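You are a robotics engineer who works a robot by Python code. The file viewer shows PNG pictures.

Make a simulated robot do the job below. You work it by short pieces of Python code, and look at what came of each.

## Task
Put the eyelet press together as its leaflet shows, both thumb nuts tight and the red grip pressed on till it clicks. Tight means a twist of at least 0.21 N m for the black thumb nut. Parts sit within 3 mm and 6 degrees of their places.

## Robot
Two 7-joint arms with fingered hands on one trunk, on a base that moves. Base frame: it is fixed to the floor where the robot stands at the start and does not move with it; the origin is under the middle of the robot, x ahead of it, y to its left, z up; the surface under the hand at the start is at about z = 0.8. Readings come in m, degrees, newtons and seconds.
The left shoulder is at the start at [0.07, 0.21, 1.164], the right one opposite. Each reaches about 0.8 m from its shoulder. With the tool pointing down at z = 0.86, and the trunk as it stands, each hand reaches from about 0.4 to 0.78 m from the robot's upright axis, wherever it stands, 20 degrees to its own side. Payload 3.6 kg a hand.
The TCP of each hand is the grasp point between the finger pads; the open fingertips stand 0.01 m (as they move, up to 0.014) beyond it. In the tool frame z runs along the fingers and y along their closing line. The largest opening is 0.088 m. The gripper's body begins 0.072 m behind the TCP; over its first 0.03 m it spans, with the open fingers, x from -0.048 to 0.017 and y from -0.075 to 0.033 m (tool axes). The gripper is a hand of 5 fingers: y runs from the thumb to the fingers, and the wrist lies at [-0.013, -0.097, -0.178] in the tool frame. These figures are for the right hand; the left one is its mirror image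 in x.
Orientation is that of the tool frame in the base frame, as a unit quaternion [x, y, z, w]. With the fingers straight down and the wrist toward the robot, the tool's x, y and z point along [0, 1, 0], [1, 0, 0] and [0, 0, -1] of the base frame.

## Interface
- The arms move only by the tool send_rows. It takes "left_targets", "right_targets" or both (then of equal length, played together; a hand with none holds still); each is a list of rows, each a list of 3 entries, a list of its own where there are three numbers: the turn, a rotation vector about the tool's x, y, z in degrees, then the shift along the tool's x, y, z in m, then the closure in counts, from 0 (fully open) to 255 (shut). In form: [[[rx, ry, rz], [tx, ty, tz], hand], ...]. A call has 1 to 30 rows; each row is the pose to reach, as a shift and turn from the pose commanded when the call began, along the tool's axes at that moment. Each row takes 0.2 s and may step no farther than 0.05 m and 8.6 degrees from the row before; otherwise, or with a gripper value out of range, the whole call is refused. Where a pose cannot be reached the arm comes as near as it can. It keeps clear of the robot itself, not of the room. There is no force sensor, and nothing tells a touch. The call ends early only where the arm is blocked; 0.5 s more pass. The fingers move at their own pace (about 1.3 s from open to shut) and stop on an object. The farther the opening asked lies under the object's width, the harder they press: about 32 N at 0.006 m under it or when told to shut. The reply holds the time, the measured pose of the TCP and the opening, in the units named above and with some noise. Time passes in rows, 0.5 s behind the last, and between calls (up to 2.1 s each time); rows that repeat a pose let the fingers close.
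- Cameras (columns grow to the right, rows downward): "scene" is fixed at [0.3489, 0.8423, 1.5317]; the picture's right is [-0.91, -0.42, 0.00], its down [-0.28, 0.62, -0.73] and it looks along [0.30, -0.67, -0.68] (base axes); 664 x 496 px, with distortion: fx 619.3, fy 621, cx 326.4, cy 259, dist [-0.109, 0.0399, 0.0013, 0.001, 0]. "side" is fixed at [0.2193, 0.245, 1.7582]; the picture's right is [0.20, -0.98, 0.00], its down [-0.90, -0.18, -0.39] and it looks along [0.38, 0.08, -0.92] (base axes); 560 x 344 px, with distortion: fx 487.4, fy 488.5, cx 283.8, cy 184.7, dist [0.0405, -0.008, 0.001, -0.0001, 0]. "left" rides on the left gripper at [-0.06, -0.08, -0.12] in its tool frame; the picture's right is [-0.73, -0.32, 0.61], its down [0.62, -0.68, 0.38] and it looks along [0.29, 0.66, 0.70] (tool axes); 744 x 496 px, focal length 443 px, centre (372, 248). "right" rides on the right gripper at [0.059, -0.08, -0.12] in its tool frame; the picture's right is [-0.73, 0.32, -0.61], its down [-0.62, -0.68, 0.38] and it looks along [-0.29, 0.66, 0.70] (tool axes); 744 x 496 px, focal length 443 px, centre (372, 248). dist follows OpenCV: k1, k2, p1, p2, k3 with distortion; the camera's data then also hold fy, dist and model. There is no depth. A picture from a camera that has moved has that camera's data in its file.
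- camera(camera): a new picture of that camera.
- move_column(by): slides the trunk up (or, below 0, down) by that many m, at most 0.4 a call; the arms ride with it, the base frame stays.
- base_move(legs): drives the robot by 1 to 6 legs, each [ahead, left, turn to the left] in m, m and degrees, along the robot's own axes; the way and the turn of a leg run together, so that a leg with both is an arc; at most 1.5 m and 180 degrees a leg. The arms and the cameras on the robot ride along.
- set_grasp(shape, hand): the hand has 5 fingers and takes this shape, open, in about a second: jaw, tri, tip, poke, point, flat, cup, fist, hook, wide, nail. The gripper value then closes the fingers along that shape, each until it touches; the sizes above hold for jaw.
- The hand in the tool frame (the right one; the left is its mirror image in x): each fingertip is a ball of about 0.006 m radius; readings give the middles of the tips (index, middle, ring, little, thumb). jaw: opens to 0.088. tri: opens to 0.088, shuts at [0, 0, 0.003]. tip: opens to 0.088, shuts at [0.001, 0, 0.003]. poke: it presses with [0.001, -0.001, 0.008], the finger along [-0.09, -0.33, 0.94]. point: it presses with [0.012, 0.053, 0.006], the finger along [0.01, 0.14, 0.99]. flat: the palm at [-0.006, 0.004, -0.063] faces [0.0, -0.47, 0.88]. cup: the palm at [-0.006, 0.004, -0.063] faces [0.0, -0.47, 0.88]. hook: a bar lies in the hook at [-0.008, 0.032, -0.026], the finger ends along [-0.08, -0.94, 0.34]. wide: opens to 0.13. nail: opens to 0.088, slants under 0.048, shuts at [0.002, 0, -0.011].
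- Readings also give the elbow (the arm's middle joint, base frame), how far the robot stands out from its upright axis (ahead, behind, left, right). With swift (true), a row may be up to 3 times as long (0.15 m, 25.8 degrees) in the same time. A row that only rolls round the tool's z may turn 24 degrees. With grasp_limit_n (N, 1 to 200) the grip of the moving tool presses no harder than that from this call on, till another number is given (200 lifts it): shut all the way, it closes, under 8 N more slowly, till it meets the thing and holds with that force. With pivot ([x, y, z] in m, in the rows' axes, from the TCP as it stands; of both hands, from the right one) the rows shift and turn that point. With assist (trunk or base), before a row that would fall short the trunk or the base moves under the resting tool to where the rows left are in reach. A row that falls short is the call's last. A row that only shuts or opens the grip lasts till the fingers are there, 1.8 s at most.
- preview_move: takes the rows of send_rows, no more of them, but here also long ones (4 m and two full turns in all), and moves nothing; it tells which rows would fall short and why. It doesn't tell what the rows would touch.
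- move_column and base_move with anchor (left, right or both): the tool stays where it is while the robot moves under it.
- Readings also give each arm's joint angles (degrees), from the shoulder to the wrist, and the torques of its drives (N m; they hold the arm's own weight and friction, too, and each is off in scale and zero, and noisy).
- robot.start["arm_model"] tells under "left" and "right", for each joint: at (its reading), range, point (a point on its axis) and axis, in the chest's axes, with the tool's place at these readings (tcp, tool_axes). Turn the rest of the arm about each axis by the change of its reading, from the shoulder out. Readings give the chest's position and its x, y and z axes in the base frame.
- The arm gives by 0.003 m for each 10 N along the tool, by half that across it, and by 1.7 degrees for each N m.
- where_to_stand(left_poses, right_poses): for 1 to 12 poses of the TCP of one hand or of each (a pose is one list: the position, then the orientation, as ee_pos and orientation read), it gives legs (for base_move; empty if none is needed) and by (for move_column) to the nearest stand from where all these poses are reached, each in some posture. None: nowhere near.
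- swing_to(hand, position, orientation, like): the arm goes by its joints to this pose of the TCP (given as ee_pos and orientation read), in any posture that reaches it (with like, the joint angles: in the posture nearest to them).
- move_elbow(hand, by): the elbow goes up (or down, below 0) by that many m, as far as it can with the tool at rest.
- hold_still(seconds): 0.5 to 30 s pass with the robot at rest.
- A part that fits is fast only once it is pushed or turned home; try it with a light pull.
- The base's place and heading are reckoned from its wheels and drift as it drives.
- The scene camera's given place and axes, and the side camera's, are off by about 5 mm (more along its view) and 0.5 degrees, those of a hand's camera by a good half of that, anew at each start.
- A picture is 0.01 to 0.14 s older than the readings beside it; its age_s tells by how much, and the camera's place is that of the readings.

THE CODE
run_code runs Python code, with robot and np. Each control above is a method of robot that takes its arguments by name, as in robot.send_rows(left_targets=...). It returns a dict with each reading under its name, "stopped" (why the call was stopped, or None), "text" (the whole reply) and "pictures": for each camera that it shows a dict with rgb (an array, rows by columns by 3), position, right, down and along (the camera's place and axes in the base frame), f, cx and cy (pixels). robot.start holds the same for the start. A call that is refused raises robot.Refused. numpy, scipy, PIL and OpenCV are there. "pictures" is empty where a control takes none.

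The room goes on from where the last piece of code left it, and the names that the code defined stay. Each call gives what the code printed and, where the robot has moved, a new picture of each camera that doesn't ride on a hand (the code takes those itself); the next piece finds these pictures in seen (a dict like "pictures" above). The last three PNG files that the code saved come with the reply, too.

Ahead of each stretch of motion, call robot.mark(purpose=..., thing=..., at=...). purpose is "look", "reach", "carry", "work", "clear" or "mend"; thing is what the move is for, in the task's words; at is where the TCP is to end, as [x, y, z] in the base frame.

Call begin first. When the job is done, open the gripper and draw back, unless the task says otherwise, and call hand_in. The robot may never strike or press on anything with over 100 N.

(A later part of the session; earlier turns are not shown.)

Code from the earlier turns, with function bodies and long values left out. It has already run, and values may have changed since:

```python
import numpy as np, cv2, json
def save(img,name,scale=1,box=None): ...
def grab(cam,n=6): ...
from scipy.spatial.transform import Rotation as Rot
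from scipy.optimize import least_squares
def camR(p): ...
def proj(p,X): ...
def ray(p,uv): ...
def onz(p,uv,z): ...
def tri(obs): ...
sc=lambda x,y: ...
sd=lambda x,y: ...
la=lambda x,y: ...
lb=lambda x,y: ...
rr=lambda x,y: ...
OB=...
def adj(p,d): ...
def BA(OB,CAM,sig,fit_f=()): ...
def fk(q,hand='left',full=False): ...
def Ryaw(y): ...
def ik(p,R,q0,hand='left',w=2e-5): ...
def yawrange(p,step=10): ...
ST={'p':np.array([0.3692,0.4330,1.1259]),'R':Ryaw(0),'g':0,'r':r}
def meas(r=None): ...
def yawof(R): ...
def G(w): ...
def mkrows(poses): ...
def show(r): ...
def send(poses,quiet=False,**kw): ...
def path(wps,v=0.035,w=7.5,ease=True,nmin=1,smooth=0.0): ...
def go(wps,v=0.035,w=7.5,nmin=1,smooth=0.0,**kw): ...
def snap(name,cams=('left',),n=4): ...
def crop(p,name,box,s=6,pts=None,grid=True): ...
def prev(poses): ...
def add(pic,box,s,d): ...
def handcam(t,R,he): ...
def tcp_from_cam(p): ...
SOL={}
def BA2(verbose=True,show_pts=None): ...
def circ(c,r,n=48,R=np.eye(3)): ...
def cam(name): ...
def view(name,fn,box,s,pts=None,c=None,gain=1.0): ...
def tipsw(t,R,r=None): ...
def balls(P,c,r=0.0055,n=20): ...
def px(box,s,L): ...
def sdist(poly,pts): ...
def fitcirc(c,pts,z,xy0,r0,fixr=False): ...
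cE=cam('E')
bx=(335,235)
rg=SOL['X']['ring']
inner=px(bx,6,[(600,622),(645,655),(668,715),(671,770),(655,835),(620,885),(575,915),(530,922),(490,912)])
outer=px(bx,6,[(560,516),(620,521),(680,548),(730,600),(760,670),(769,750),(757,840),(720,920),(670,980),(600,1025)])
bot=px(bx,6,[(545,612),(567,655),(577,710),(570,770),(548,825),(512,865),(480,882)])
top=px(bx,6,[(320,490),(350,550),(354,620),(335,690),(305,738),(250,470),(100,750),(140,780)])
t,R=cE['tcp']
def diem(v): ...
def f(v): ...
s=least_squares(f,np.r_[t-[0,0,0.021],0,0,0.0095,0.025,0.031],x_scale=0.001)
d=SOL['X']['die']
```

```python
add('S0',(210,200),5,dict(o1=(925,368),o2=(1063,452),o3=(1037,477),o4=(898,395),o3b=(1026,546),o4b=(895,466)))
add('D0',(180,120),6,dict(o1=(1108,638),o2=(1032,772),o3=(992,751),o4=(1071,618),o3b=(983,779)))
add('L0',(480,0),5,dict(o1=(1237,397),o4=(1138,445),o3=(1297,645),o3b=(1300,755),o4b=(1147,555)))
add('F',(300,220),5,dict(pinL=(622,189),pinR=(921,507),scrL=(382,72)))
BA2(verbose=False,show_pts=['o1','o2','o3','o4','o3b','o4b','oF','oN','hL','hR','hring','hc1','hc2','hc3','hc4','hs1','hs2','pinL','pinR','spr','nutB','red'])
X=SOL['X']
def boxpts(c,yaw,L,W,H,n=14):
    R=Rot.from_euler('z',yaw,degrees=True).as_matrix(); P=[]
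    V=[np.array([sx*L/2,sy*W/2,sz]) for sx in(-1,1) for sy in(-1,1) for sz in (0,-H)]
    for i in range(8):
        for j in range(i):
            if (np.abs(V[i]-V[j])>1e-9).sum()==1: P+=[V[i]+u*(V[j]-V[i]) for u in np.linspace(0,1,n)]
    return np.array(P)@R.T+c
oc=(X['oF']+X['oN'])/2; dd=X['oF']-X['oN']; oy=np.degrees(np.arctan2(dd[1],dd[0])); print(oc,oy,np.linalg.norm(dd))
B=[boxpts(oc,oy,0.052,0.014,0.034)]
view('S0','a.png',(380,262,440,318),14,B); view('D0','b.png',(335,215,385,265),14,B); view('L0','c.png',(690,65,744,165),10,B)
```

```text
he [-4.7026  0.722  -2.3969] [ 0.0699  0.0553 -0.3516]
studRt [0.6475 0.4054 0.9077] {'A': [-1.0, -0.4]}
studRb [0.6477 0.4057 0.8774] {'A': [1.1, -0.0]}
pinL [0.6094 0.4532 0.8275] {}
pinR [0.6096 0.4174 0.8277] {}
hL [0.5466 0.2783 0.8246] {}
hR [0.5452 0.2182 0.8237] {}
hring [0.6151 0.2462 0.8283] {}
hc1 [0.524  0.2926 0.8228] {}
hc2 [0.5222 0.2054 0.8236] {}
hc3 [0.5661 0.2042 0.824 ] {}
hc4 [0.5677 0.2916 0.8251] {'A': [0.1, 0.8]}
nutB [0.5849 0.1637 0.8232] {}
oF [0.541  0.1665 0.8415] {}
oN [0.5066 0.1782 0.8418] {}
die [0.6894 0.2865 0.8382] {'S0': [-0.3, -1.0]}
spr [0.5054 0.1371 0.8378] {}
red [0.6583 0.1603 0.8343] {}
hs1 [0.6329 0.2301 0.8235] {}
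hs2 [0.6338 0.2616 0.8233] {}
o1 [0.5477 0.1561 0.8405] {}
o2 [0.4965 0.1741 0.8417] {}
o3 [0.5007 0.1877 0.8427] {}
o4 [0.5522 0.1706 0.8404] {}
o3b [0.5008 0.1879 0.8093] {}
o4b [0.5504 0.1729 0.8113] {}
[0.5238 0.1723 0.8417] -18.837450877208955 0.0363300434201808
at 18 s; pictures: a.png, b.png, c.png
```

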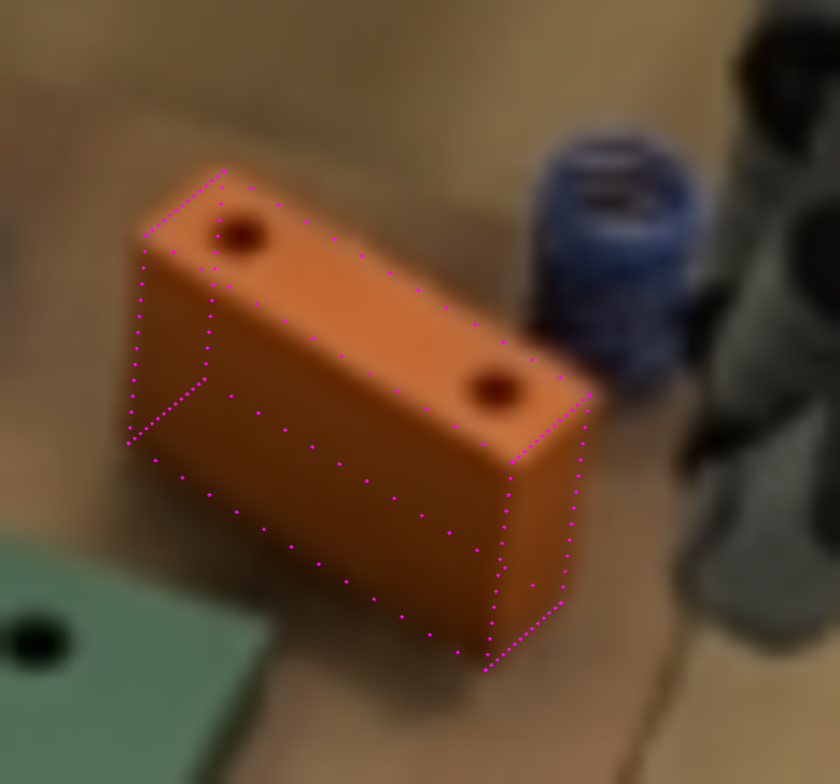

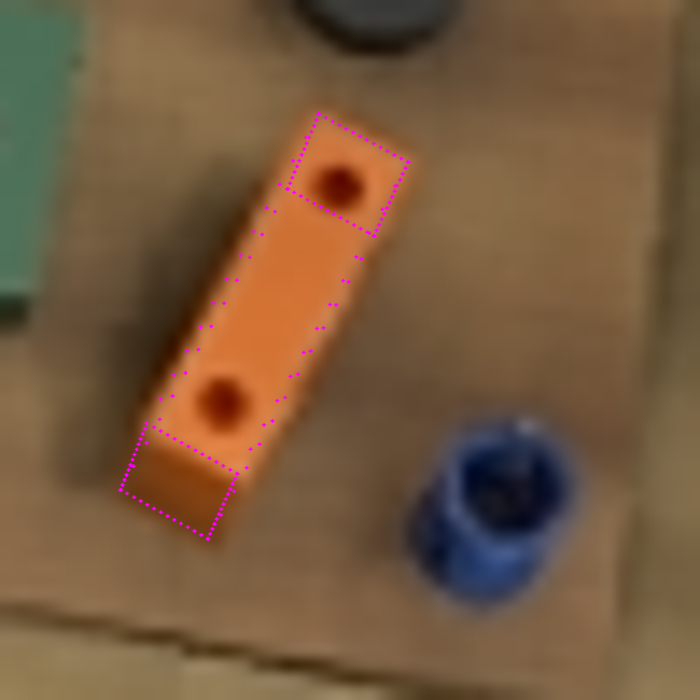

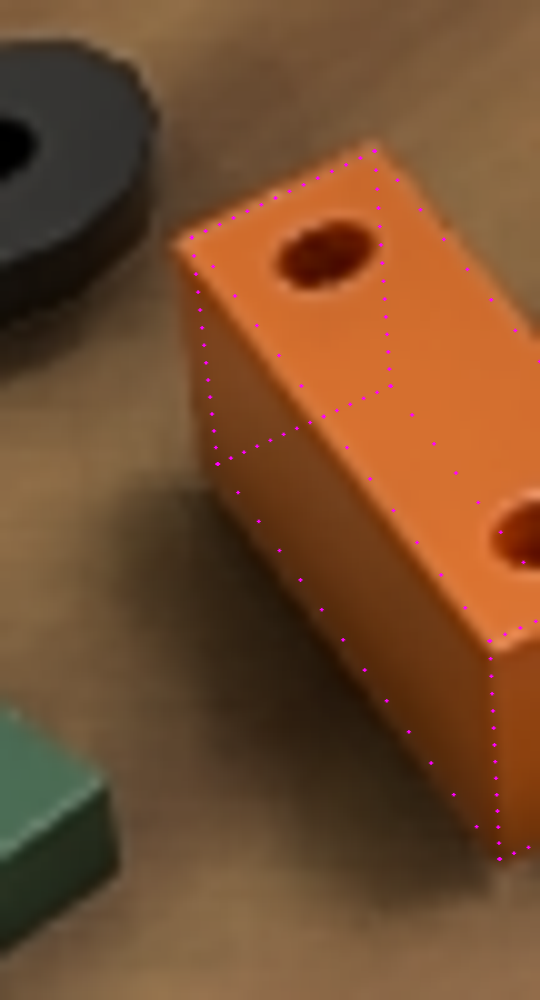

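```python
robot.mark(purpose='clear',thing='brass die',at=[0.575,0.432,0.875])
p=ST['p'].copy()
r=send([(p+[0,0,0.0005],Ryaw(80),G(0.03))])
robot.mark(purpose='reach',thing='orange stop',at=[0.5238,0.1723,0.8375])
r=go([([0.577,0.436,0.875],Ryaw(80),G(0.035),0.02),([0.55,0.36,0.90],Ryaw(55),G(0.05)),([0.524,0.19,0.895],Ryaw(-15),G(0.08)),([0.5238,0.1723,0.872],Ryaw(-18.8),0,0.015)],smooth=0.9)
r=robot.set_grasp(shape='tip',hand='left'); ST['r']=r; ST['g']=0; show(r); print(r['left_fingertips'])
snap('G',('left','scene','side'))
B=[boxpts(oc,oy,0.054,0.015,0.034)]
view('G','a.png',(0,0,744,496),2,B+balls(tipsw(*meas()),cam('G')))
```

```text
t 19.4 stop None pos [0.577  0.438  0.8343] err mm [-0.8  1.8  0.3] rot err [-0.24 -0.09 -0.21] yaw 79.8 w 0.03
  tips [[-0.0072, 0.0223, 0.0028], [0.0068, 0.0212, 0.0026], [-0.0004, -0.022, 0.0035]] q [91.7, 46.7, -123.4, 73.2, 63.8, -73.1, 118.6] tq [13.72, -0.24, 4.5, -1.23, -0.43, -0.29, 0.1]
t 23.7 stop None pos [0.5229 0.1717 0.8715] err mm [-0.9 -0.6 -0.5] rot err [-0.07  0.09  0.09] yaw -18.7 w 0.0797
  tips [[-0.0089, 0.0485, 0.0019], [0.007, 0.0498, 0.0031], [-0.0002, -0.05, 0.0006]] q [98.9, 50.2, -123.0, 112.7, 46.6, -41.7, 67.6] tq [11.53, -0.54, 5.9, 0.48, -0.36, 0.1, 0.12]
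t 24.7 stop None pos [0.5227 0.1718 0.8714] err mm [-1.1 -0.5 -0.6] rot err [0.   0.   0.16] yaw -18.6 w 0.082
  tips [[-0.0005, 0.0501, 0.0018], [0.0081, -0.0028, -0.0384], [-0.0002, -0.05, 0.0006]] q [98.8, 50.2, -123.0, 112.7, 46.5, -41.7, 67.6] tq [11.94, -0.98, 5.58, 0.24, -0.29, 0.17, 0.09]
[[-0.0005, 0.0501, 0.0018], [0.0081, -0.0028, -0.0384], [0.0205, -0.0062, -0.0457], [0.03, -0.0074, -0.0526], [-0.0002, -0.05, 0.0006]]
at 28 s; pictures: scene, side, a.png
```

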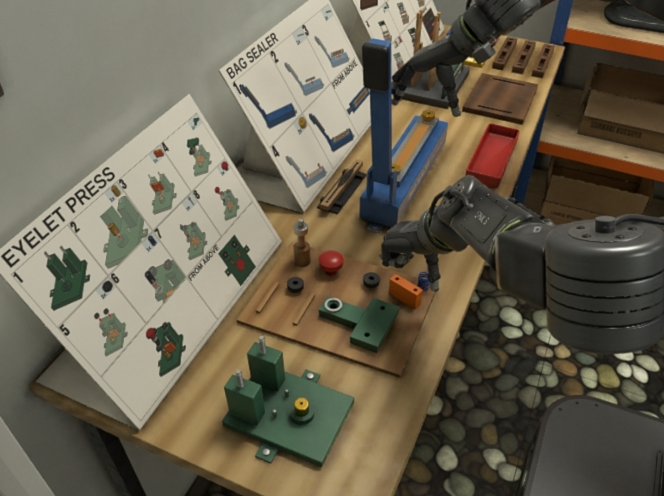

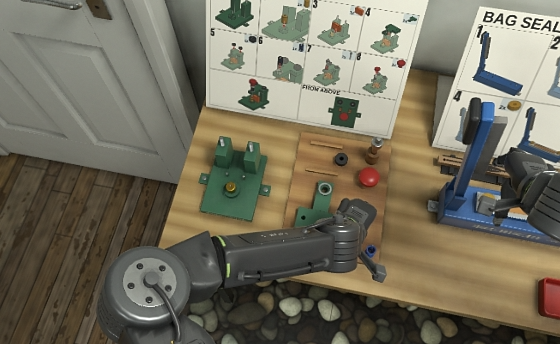

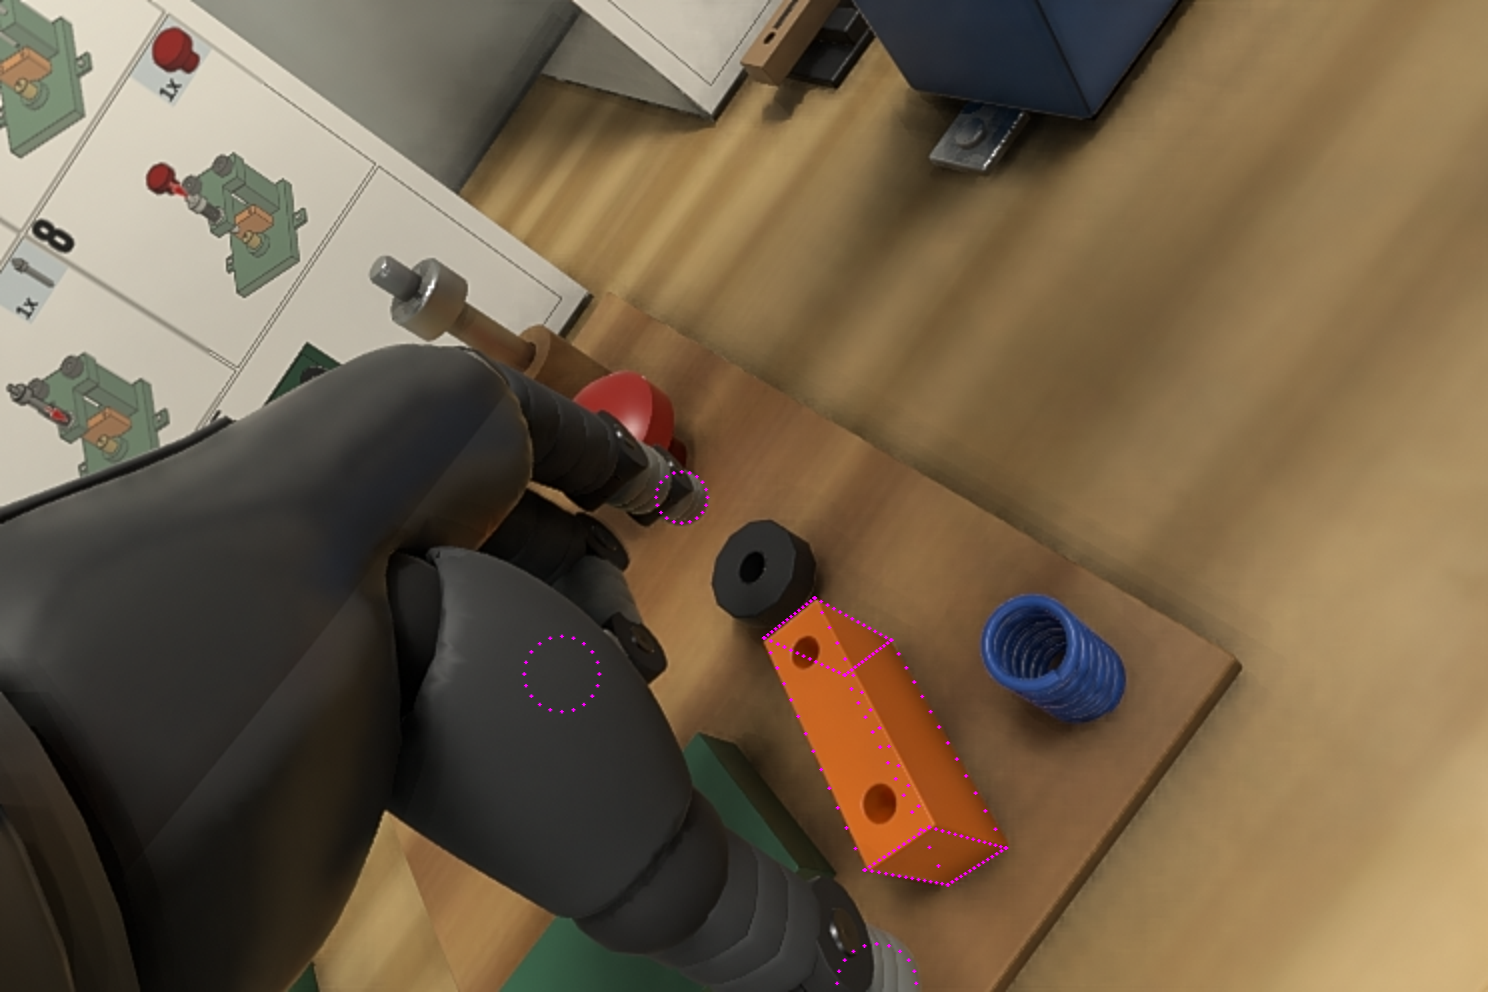

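```python
add('G',(0,0),2,dict(oF=(805,652),oN=(879,803),o1=(817,599),o4=(764,639),o2=(934,827),o3=(868,870),o3b=(947,885),nutB=(752,566),plT=(380,268),spr=(1026,640),trFR=(607,293),lfT=(308,343),hc3=(699,733)))
BA2(verbose=False,show_pts=['o1','o2','o3','o4','o3b','oF','oN','spr','nutB','plT']); print(SOL['d']['G'])
X=SOL['X']; oc=(X['oF']+X['oN'])/2; dd=X['oF']-X['oN']; oy=np.degrees(np.arctan2(dd[1],dd[0])); print(oc,oy,np.linalg.norm(dd))
assert np.linalg.norm(oc-[0.5238,0.1723,0.8417])<0.002 and abs(oy+18.8)<1.5
pg=np.array([oc[0]+0.0005,oc[1]+0.0003,0.8360])
rows=path([(pg,Ryaw(oy),G(0.068))],v=0.009)
rows+=[(pg,Ryaw(oy),255)]
r=send(rows,grasp_limit_n=18)
snap('H',('left',))
B=[boxpts(oc,oy,0.054,0.015,0.034)]
view('H','a.png',(280,200,580,496),4,B+balls(tipsw(*meas()),cam('H')))
```

```text
he [-4.4971  0.5904 -2.6263] [ 0.0489  0.0792 -0.4295]
studRt [0.6473 0.4052 0.9079] {'A': [-0.9, -0.4]}
studRb [0.6476 0.4055 0.8775] {'A': [1.1, -0.0]}
hc1 [0.5238 0.2926 0.823 ] {'L0': [-0.4, 0.8]}
hc4 [0.5674 0.2916 0.8253] {'A': [0.1, 0.8]}
nutB [0.5847 0.1635 0.8234] {}
oF [0.5404 0.1666 0.8421] {}
oN [0.5066 0.1778 0.8415] {}
die [0.6891 0.2863 0.8385] {'S0': [-0.3, -1.0]}
plT [0.712  0.1598 0.8999] {}
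spr [0.5045 0.1371 0.8378] {}
o1 [0.5469 0.1564 0.8413] {}
o2 [0.4958 0.1737 0.8411] {}
o3 [0.5002 0.1877 0.8425] {}
o4 [0.5517 0.1709 0.8419] {'D0': [-0.8, -0.6]}
o3b [0.5002 0.188  0.8098] {}
[ 0.0002 -0.      0.0001  0.0008  0.0003 -0.0015]
[0.5235 0.1722 0.8418] -18.341765659957826 0.035623227691333866
t 33.5 stop None pos [0.5244 0.1728 0.8365] err mm [0.4 0.3 0.5] rot err [-0.13  0.19  0.04] yaw -18.3 w 0.0466
  tips [[0.0013, 0.0274, 0.0028], [0.0072, -0.0035, -0.0473], [-0.0007, -0.0333, 0.0027]] q [92.7, 49.0, -122.0, 109.5, 40.5, -40.2, 70.7] tq [12.54, -0.46, 5.53, 0.51, -0.26, 0.16, 0.09]
at 33 s; pictures: scene, side, a.png
```

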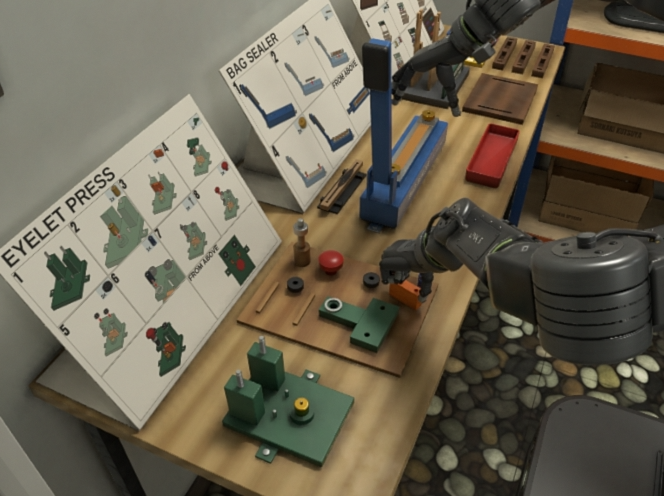

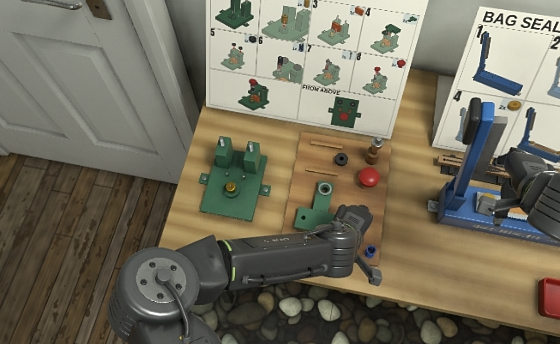

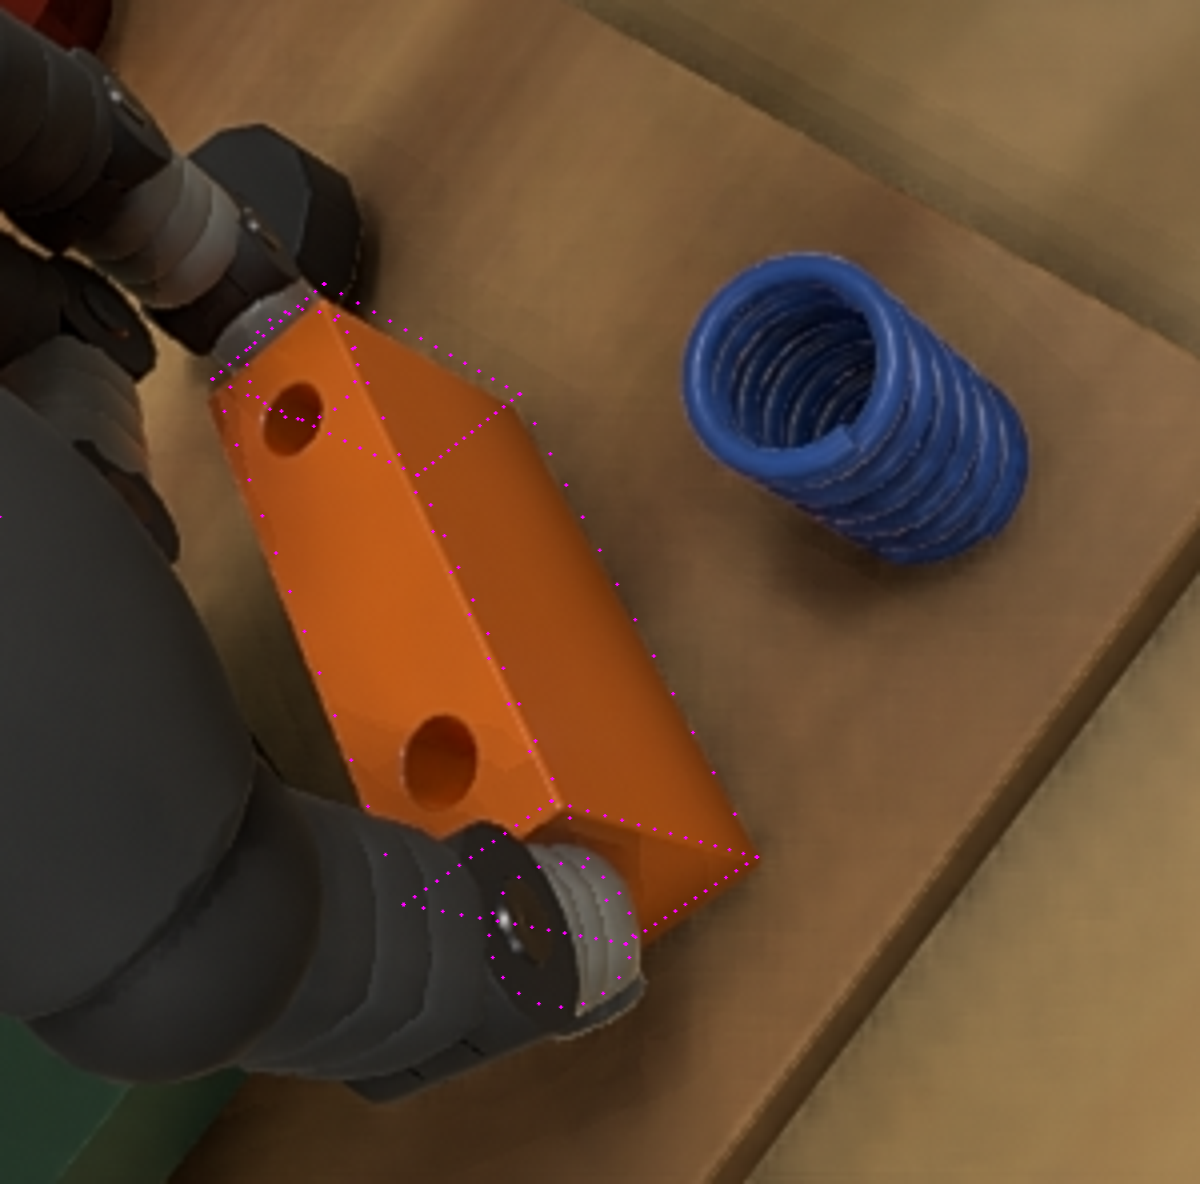

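```python
robot.mark(purpose='carry',thing='orange stop',at=[0.6095,0.4368,0.8425])
p=ST['p'].copy()
r=go([([p[0],p[1]+0.002,0.878],Ryaw(oy),255,0.02),([0.555,0.35,0.90],Ryaw(55),255),([0.592,0.430,0.897],Ryaw(90),255),([0.608,0.4368,0.888],Ryaw(90),255,0.015),([0.6085,0.4368,0.865],Ryaw(90),255,0.009)],smooth=0.8)
snap('I',('left','scene'))
view('I','a.png',(0,0,744,496),2,[SOL['X'][k][None] for k in SOL['X']],gain=1.2)
view('Is','b.png',(210,320,360,470),7,gain=1.4)
```

```text
t 38.5 stop None pos [0.6082 0.4354 0.8657] err mm [-0.3 -1.4  0.7] rot err [ 0.23 -0.   -0.23] yaw 89.8 w 0.0466
  tips [[0.0013, 0.0274, 0.0028], [0.0072, -0.0021, -0.0487], [-0.0007, -0.0333, 0.0027]] q [93.8, 37.7, -126.0, 58.5, 75.0, -77.3, 117.4] tq [15.2, 0.04, 3.72, -1.82, -0.55, -0.21, 0.14]
at 39 s; pictures: scene, side, a.png, b.png
```

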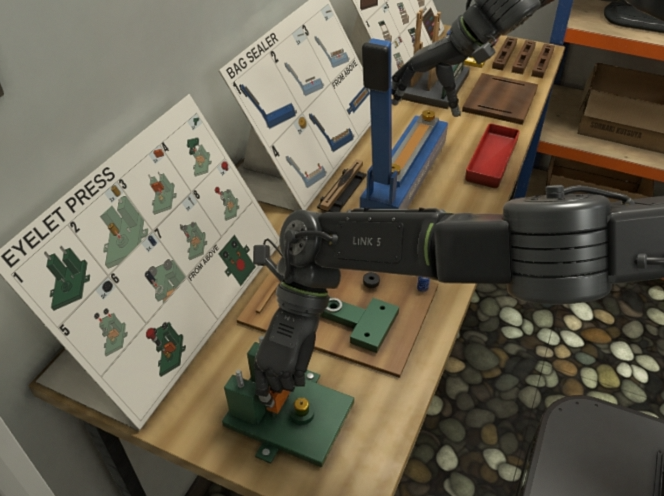

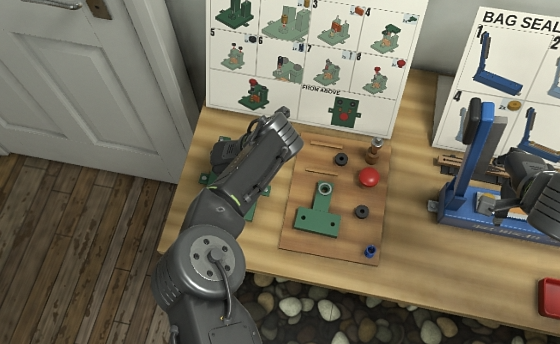

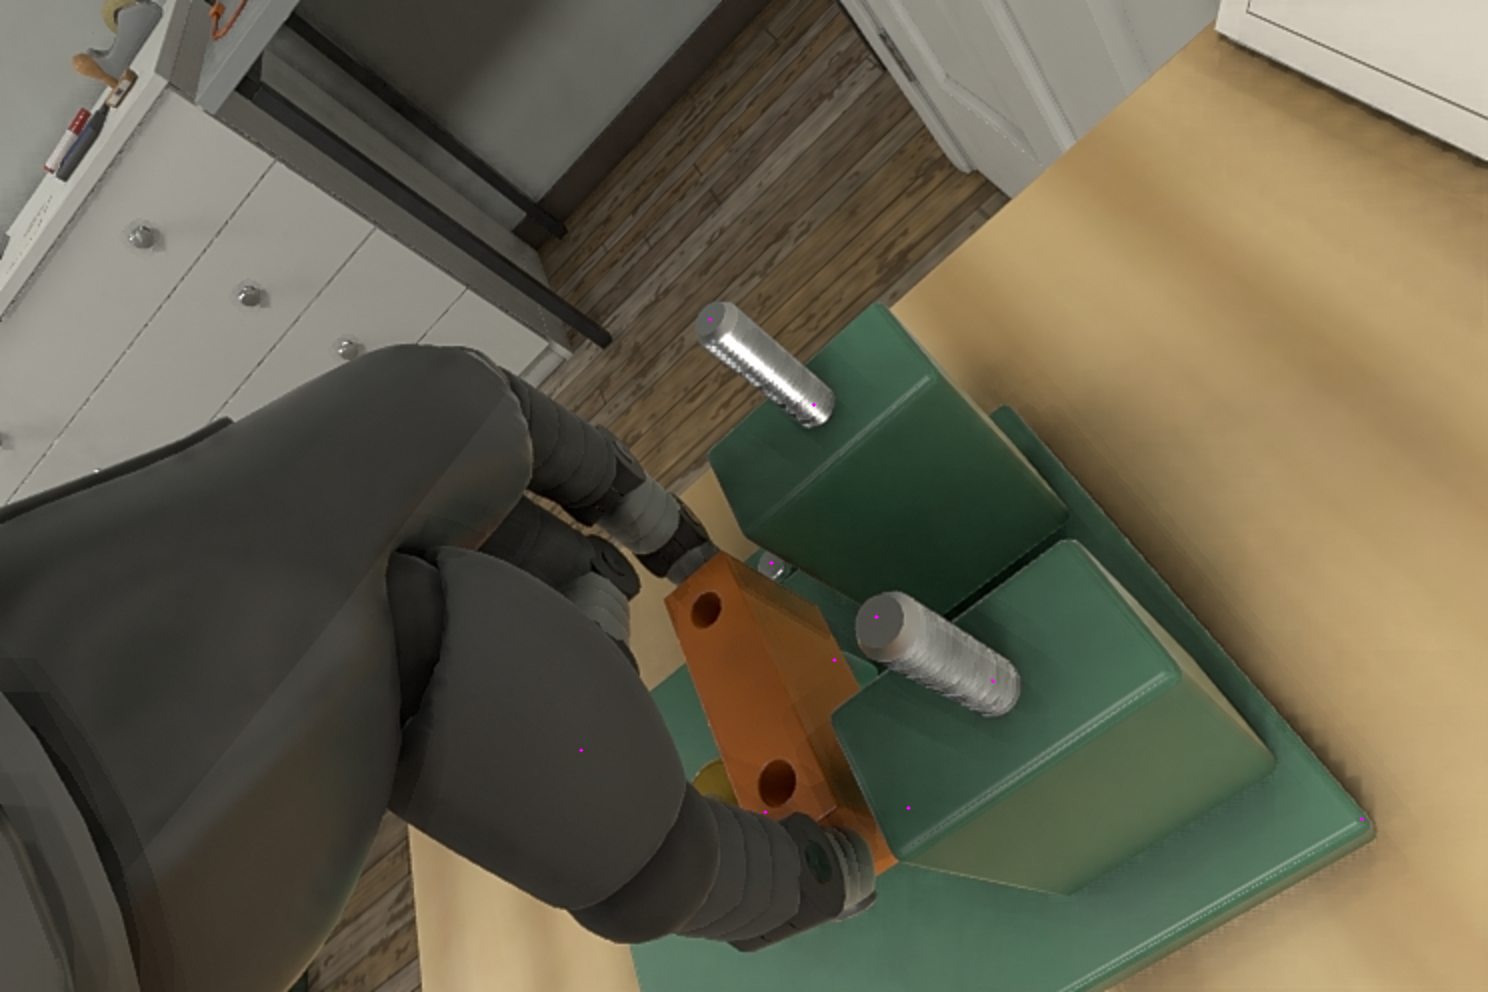

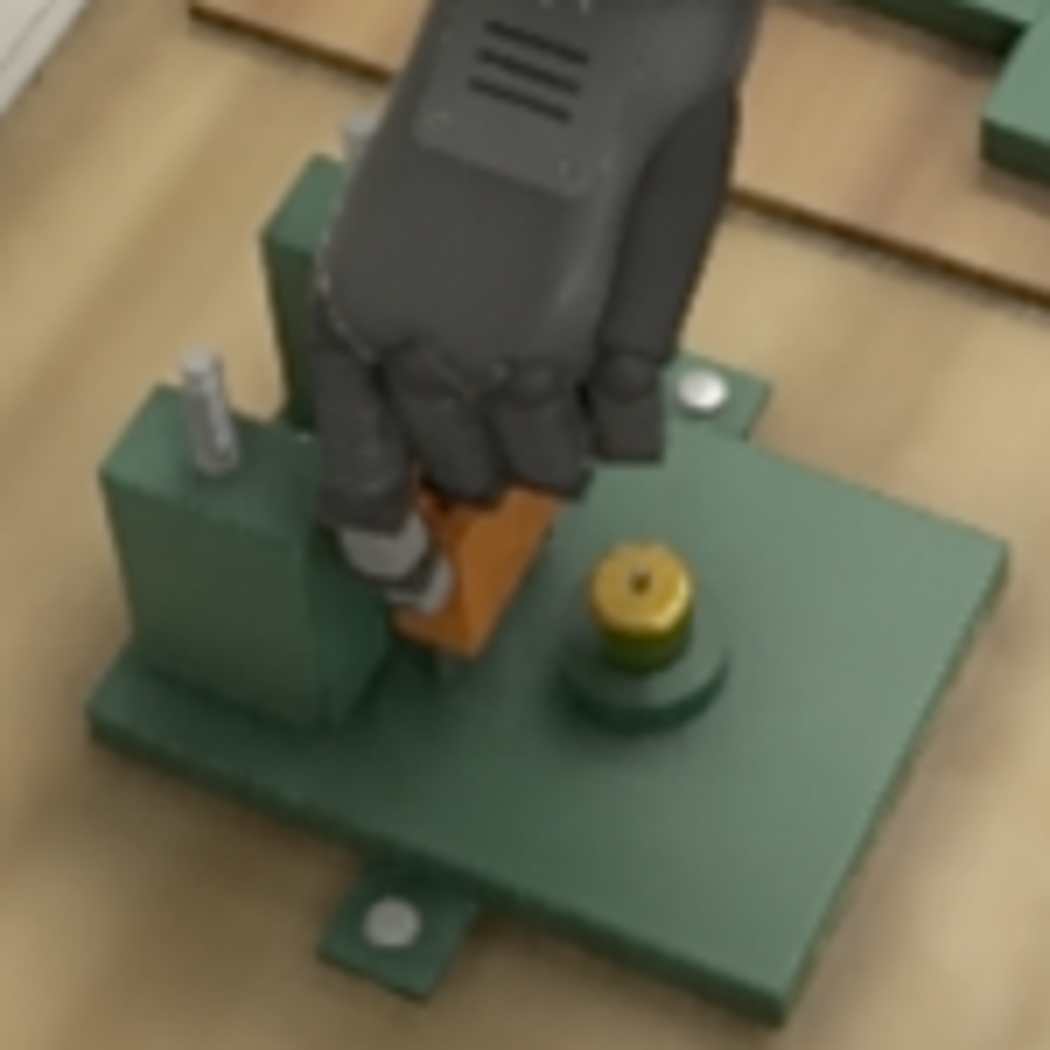

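```python
view('I','a.png',(320,260,480,450),7,gain=1.5)
view('H','b.png',(320,260,480,450),7,gain=1.5)
view('I','c.png',(335,135,545,375),5.5,gain=1.1)
```

```text
at 39 s; pictures: a.png, b.png, c.png
```

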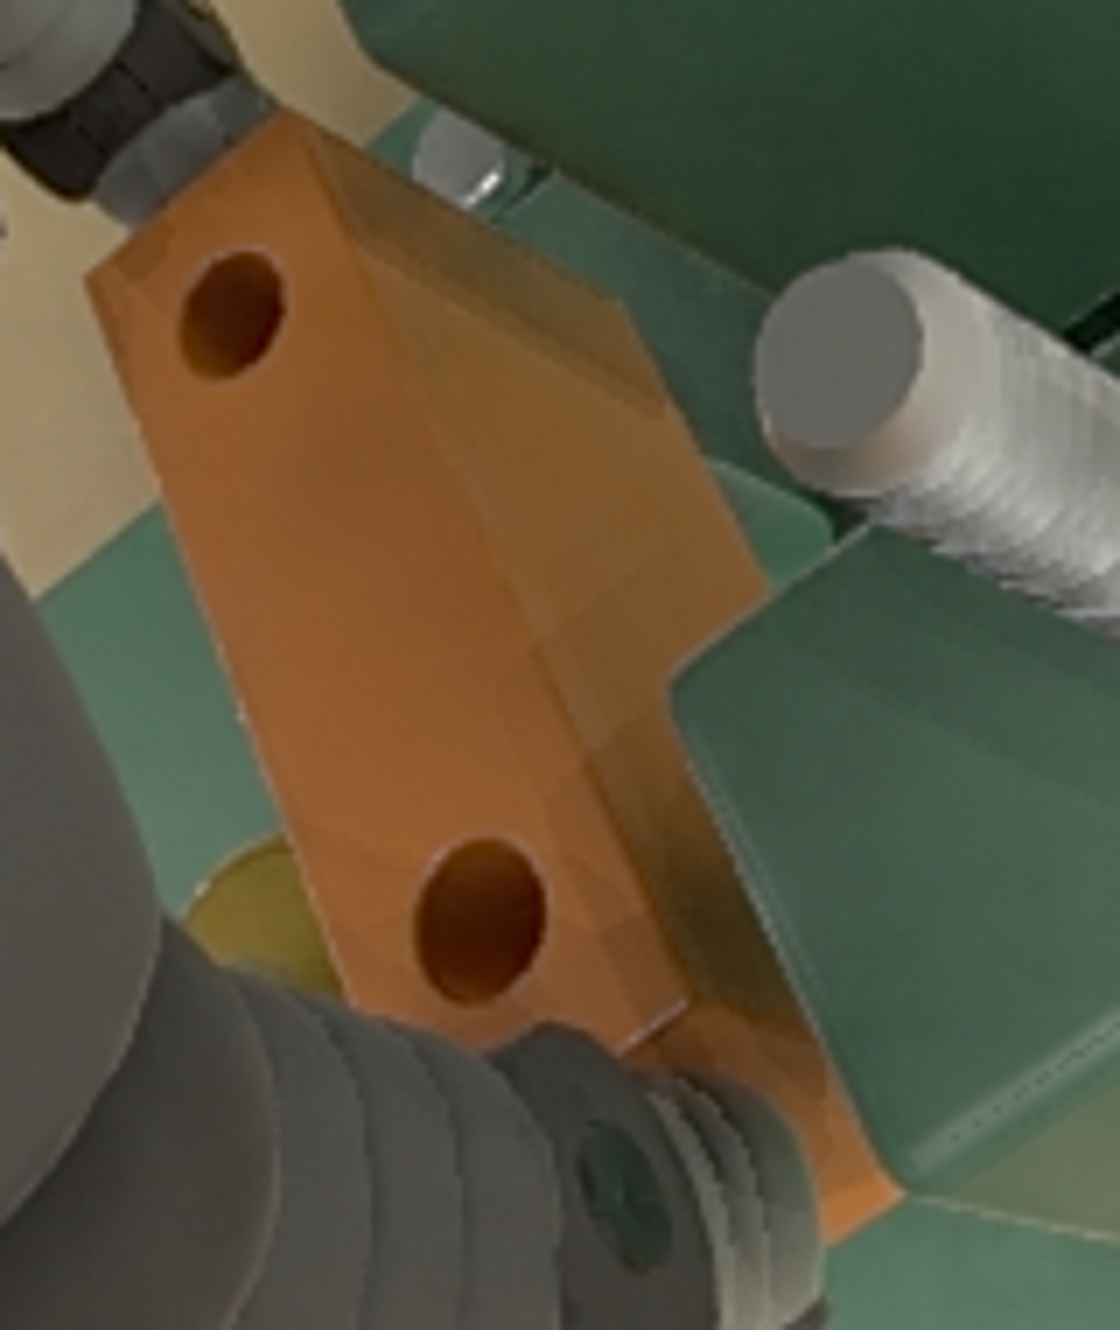

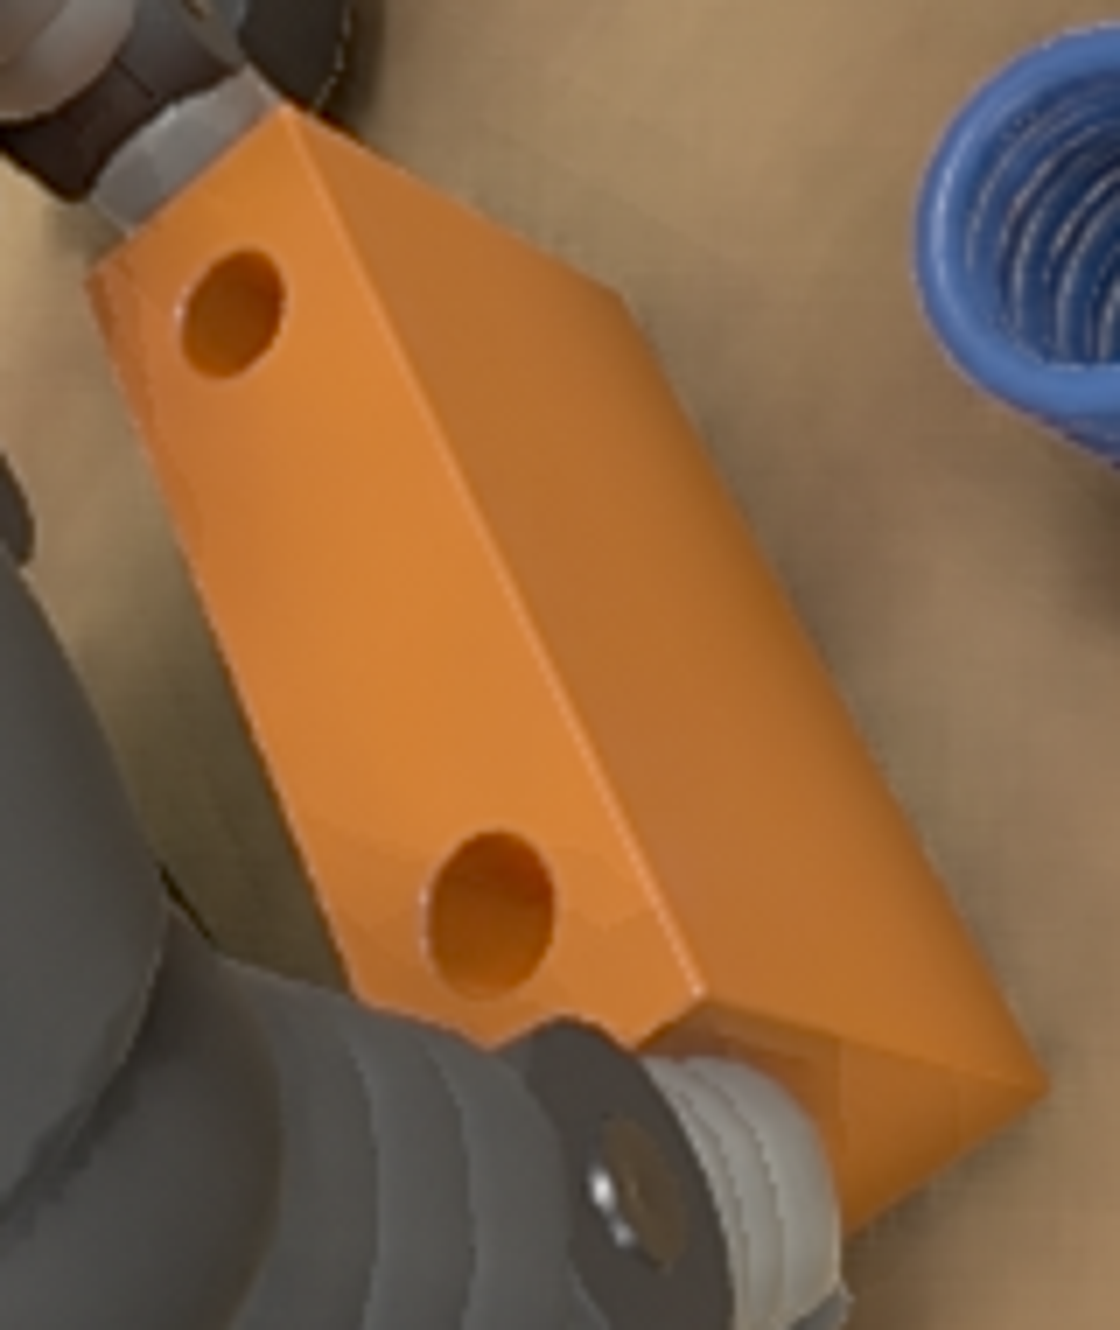

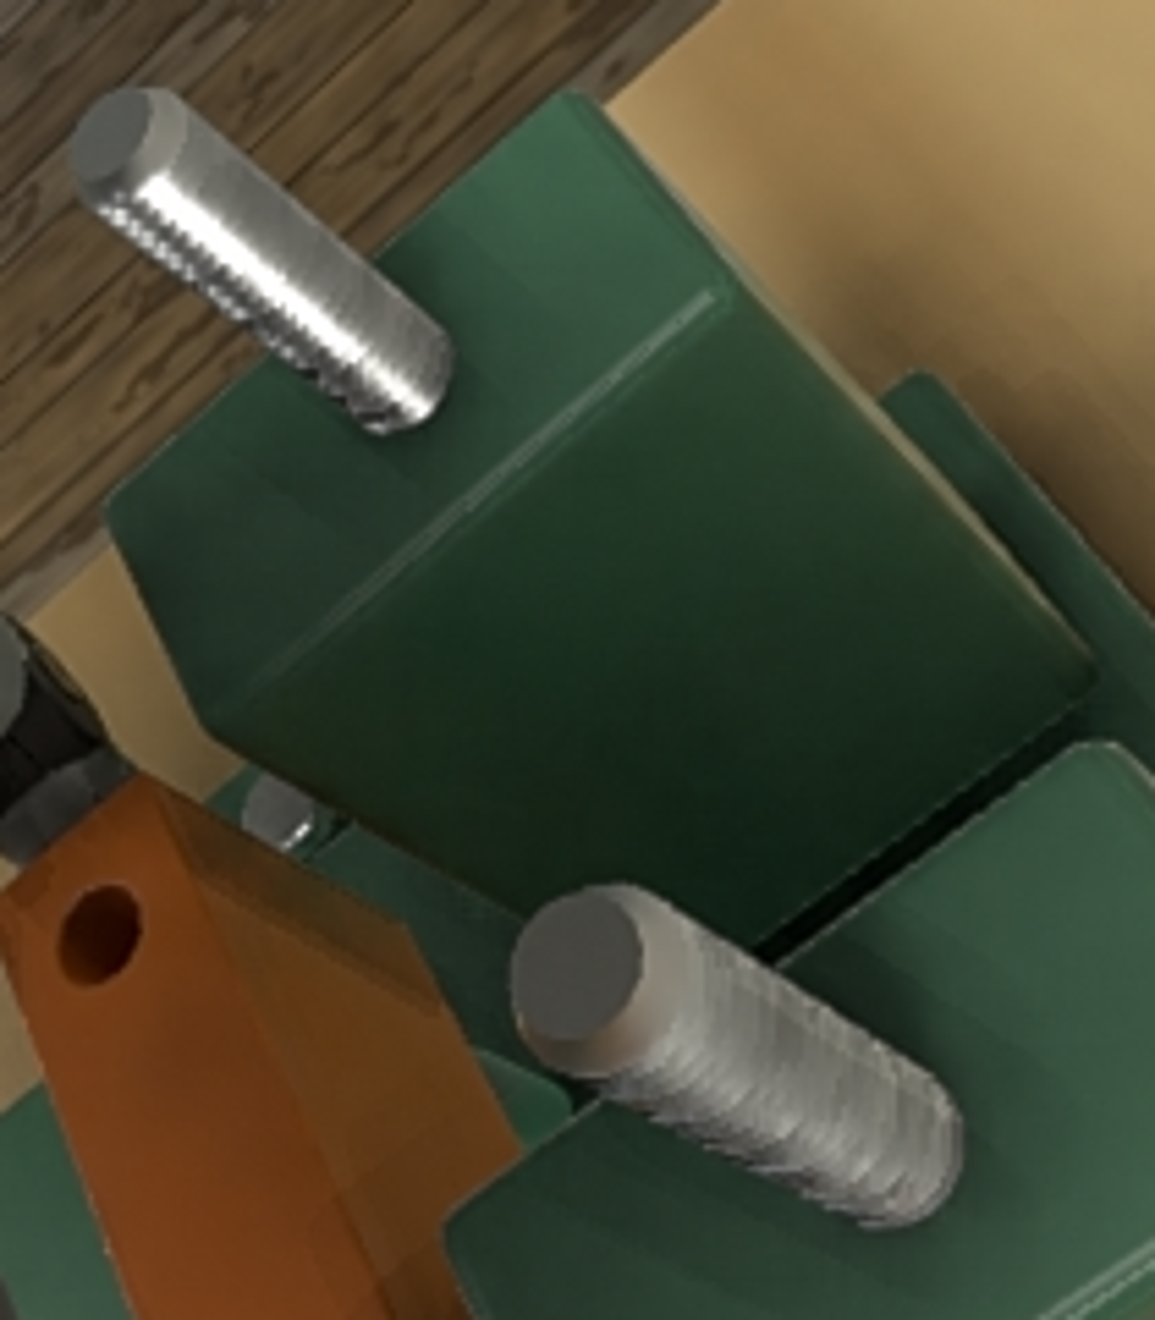

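```python
add('I',(335,135),5.5,dict(studLt=(111,137),studRt=(578,965),studLb=(400,380),studRb=(900,1150)))
add('I',(320,260),7,dict(scrL=(458,160)))
BA2(verbose=False,show_pts=['pinL','pinR','studLt','studRt','studLb','studRb']); print(SOL['d']['I'])
def blk(v,dim):
    L,W,Hh=dim; Rb=Rot.from_rotvec(v[3:6]).as_matrix()
    P=np.array([[0,.018,0],[0,-.018,0],[-W/2,L/2,0],[W/2,L/2,0],[-W/2,-L/2,0],[-W/2,L/2,Hh],[-W/2,-L/2,Hh],[0,.018,Hh],[0,-.018,Hh]])
    return P@Rb.T+v[:3]
hc=handcam(np.zeros(3),np.eye(3),SOL['he'])
uH=px((320,260),7,[(232,314),(490,914),(287,104),(84,279),(703,997),(620,294),(1050,1086)])
uI=px((320,260),7,[(233,315),(481,920),(288,106),(84,279),(689,1001),(620,300)])
def f(v):
    a,b,dim=v[:6],v[6:12],v[12:]
    return np.r_[(proj(hc,blk(a,dim)[:7])-uH).ravel()/.3,(proj(hc,blk(b,dim)[:6])-uI).ravel()/.3,(a[2]+(SOL['X']['oF'][2]+SOL['X']['oN'][2])/2-0.8365)/0.0005,(b[2]-a[2])/0.0003,a[3:5]/0.01,(b[3:5]-a[3:5])/0.03,(dim[2]-.034)/0.001]
s=least_squares(f,np.r_[0,0,-.005,0,0,0,0,0,-.005,0,0,0,.053,.015,.034],x_scale=0.001)
print(s.x[:3],np.degrees(s.x[3:6]),s.x[6:9],np.degrees(s.x[9:12]),s.x[12:],np.round(s.fun,1))
t,R=cam('I')['tcp']; W=blk(s.x[6:12],s.x[12:])@R.T+t; print(W[[0,1,7,8]],SOL['X']['pinL'],SOL['X']['pinR'],t)
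Wb=W
view('Is','a.png',(240,370,310,430),14,[W,SOL['X']['pinL'][None]],gain=1.4)
```

```text
he [-4.4679  0.6392 -2.5346] [ 0.0776  0.1031 -0.4451]
studLt [0.6475 0.4649 0.9077] {}
studRt [0.6475 0.4053 0.9076] {'A': [-0.9, -0.3]}
studLb [0.6474 0.4654 0.8783] {}
studRb [0.6477 0.4053 0.8775] {'A': [1.3, -0.1]}
pinL [0.6094 0.453  0.8277] {}
pinR [0.6095 0.4171 0.8279] {}
hc1 [0.5239 0.2924 0.8231] {'L0': [-0.4, 0.8]}
hc4 [0.5675 0.2914 0.8255] {'A': [0.1, 0.8]}
die [0.6891 0.2862 0.8386] {'S0': [-0.3, -1.0]}
trFL [0.7471 0.3203 0.808 ] {'A': [0.1, 0.8]}
o4 [0.5518 0.1708 0.842 ] {'D0': [-0.8, -0.6]}
[-0.      0.001  -0.0007  0.0004 -0.001  -0.0003]
[-0.0004 -0.0017 -0.0051] [-0.517   0.5308 -1.1393] [-0.0001 -0.0017 -0.0051] [-0.0649  1.0533 -0.556 ] [0.0533 0.0155 0.0335] [ 1.  -0.4  0.5  0.8 -0.9  0.4 -0.3  0.4 -0.5 -1.2  0.3 -1.  -0.   1.1  0.2 -0.3 -0.3 -0.2 -0.2  0.5 -0.2 -0.1  0.3  0.2  0.2 -0.1  0.6  0.  -0.9  0.9  0.3
  0.3 -0.5]
[[0.6081 0.4527 0.8702]
 [0.6083 0.4167 0.87  ]
 [0.6075 0.4529 0.8367]
 [0.6077 0.4169 0.8365]] [0.6094 0.453  0.8277] [0.6095 0.4171 0.8279] [0.6082 0.4364 0.865 ]
at 39 s; pictures: a.png
```

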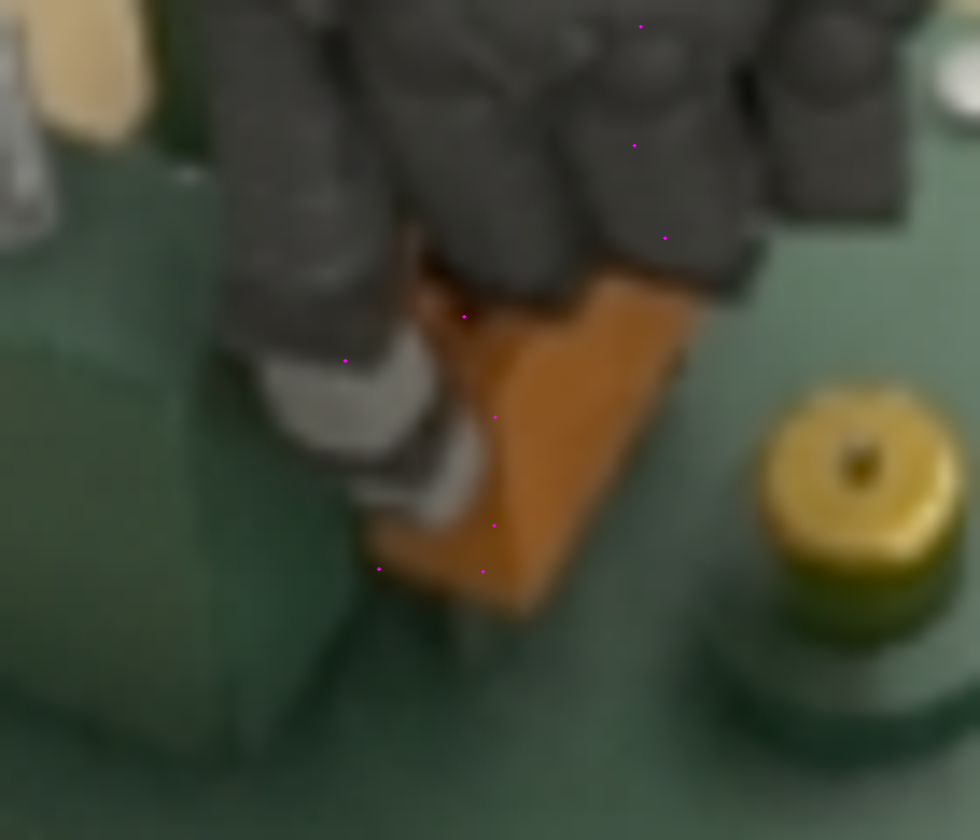

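```python
r=go([([0.6102,0.4368,0.860],Ryaw(90),255,0.003),([0.6102,0.4368,0.852],Ryaw(90),255,0.003)])
snap('J',('left',))
view('J','a.png',(320,260,480,450),7,gain=1.5)
```

```text
t 40.1 stop None pos [0.6104 0.4368 0.8528] err mm [0.2 0.  0.8] rot err [ 0.34 -0.   -0.11] yaw 89.9 w 0.0466
  tips [[0.0013, 0.0274, 0.0028], [0.0072, -0.0021, -0.0487], [0.0023, -0.0333, 0.0031]] q [91.7, 36.6, -125.6, 56.1, 74.9, -76.1, 117.2] tq [14.83, -0.11, 3.69, -1.56, -0.44, -0.18, 0.13]
at 40 s; pictures: scene, side, a.png
```

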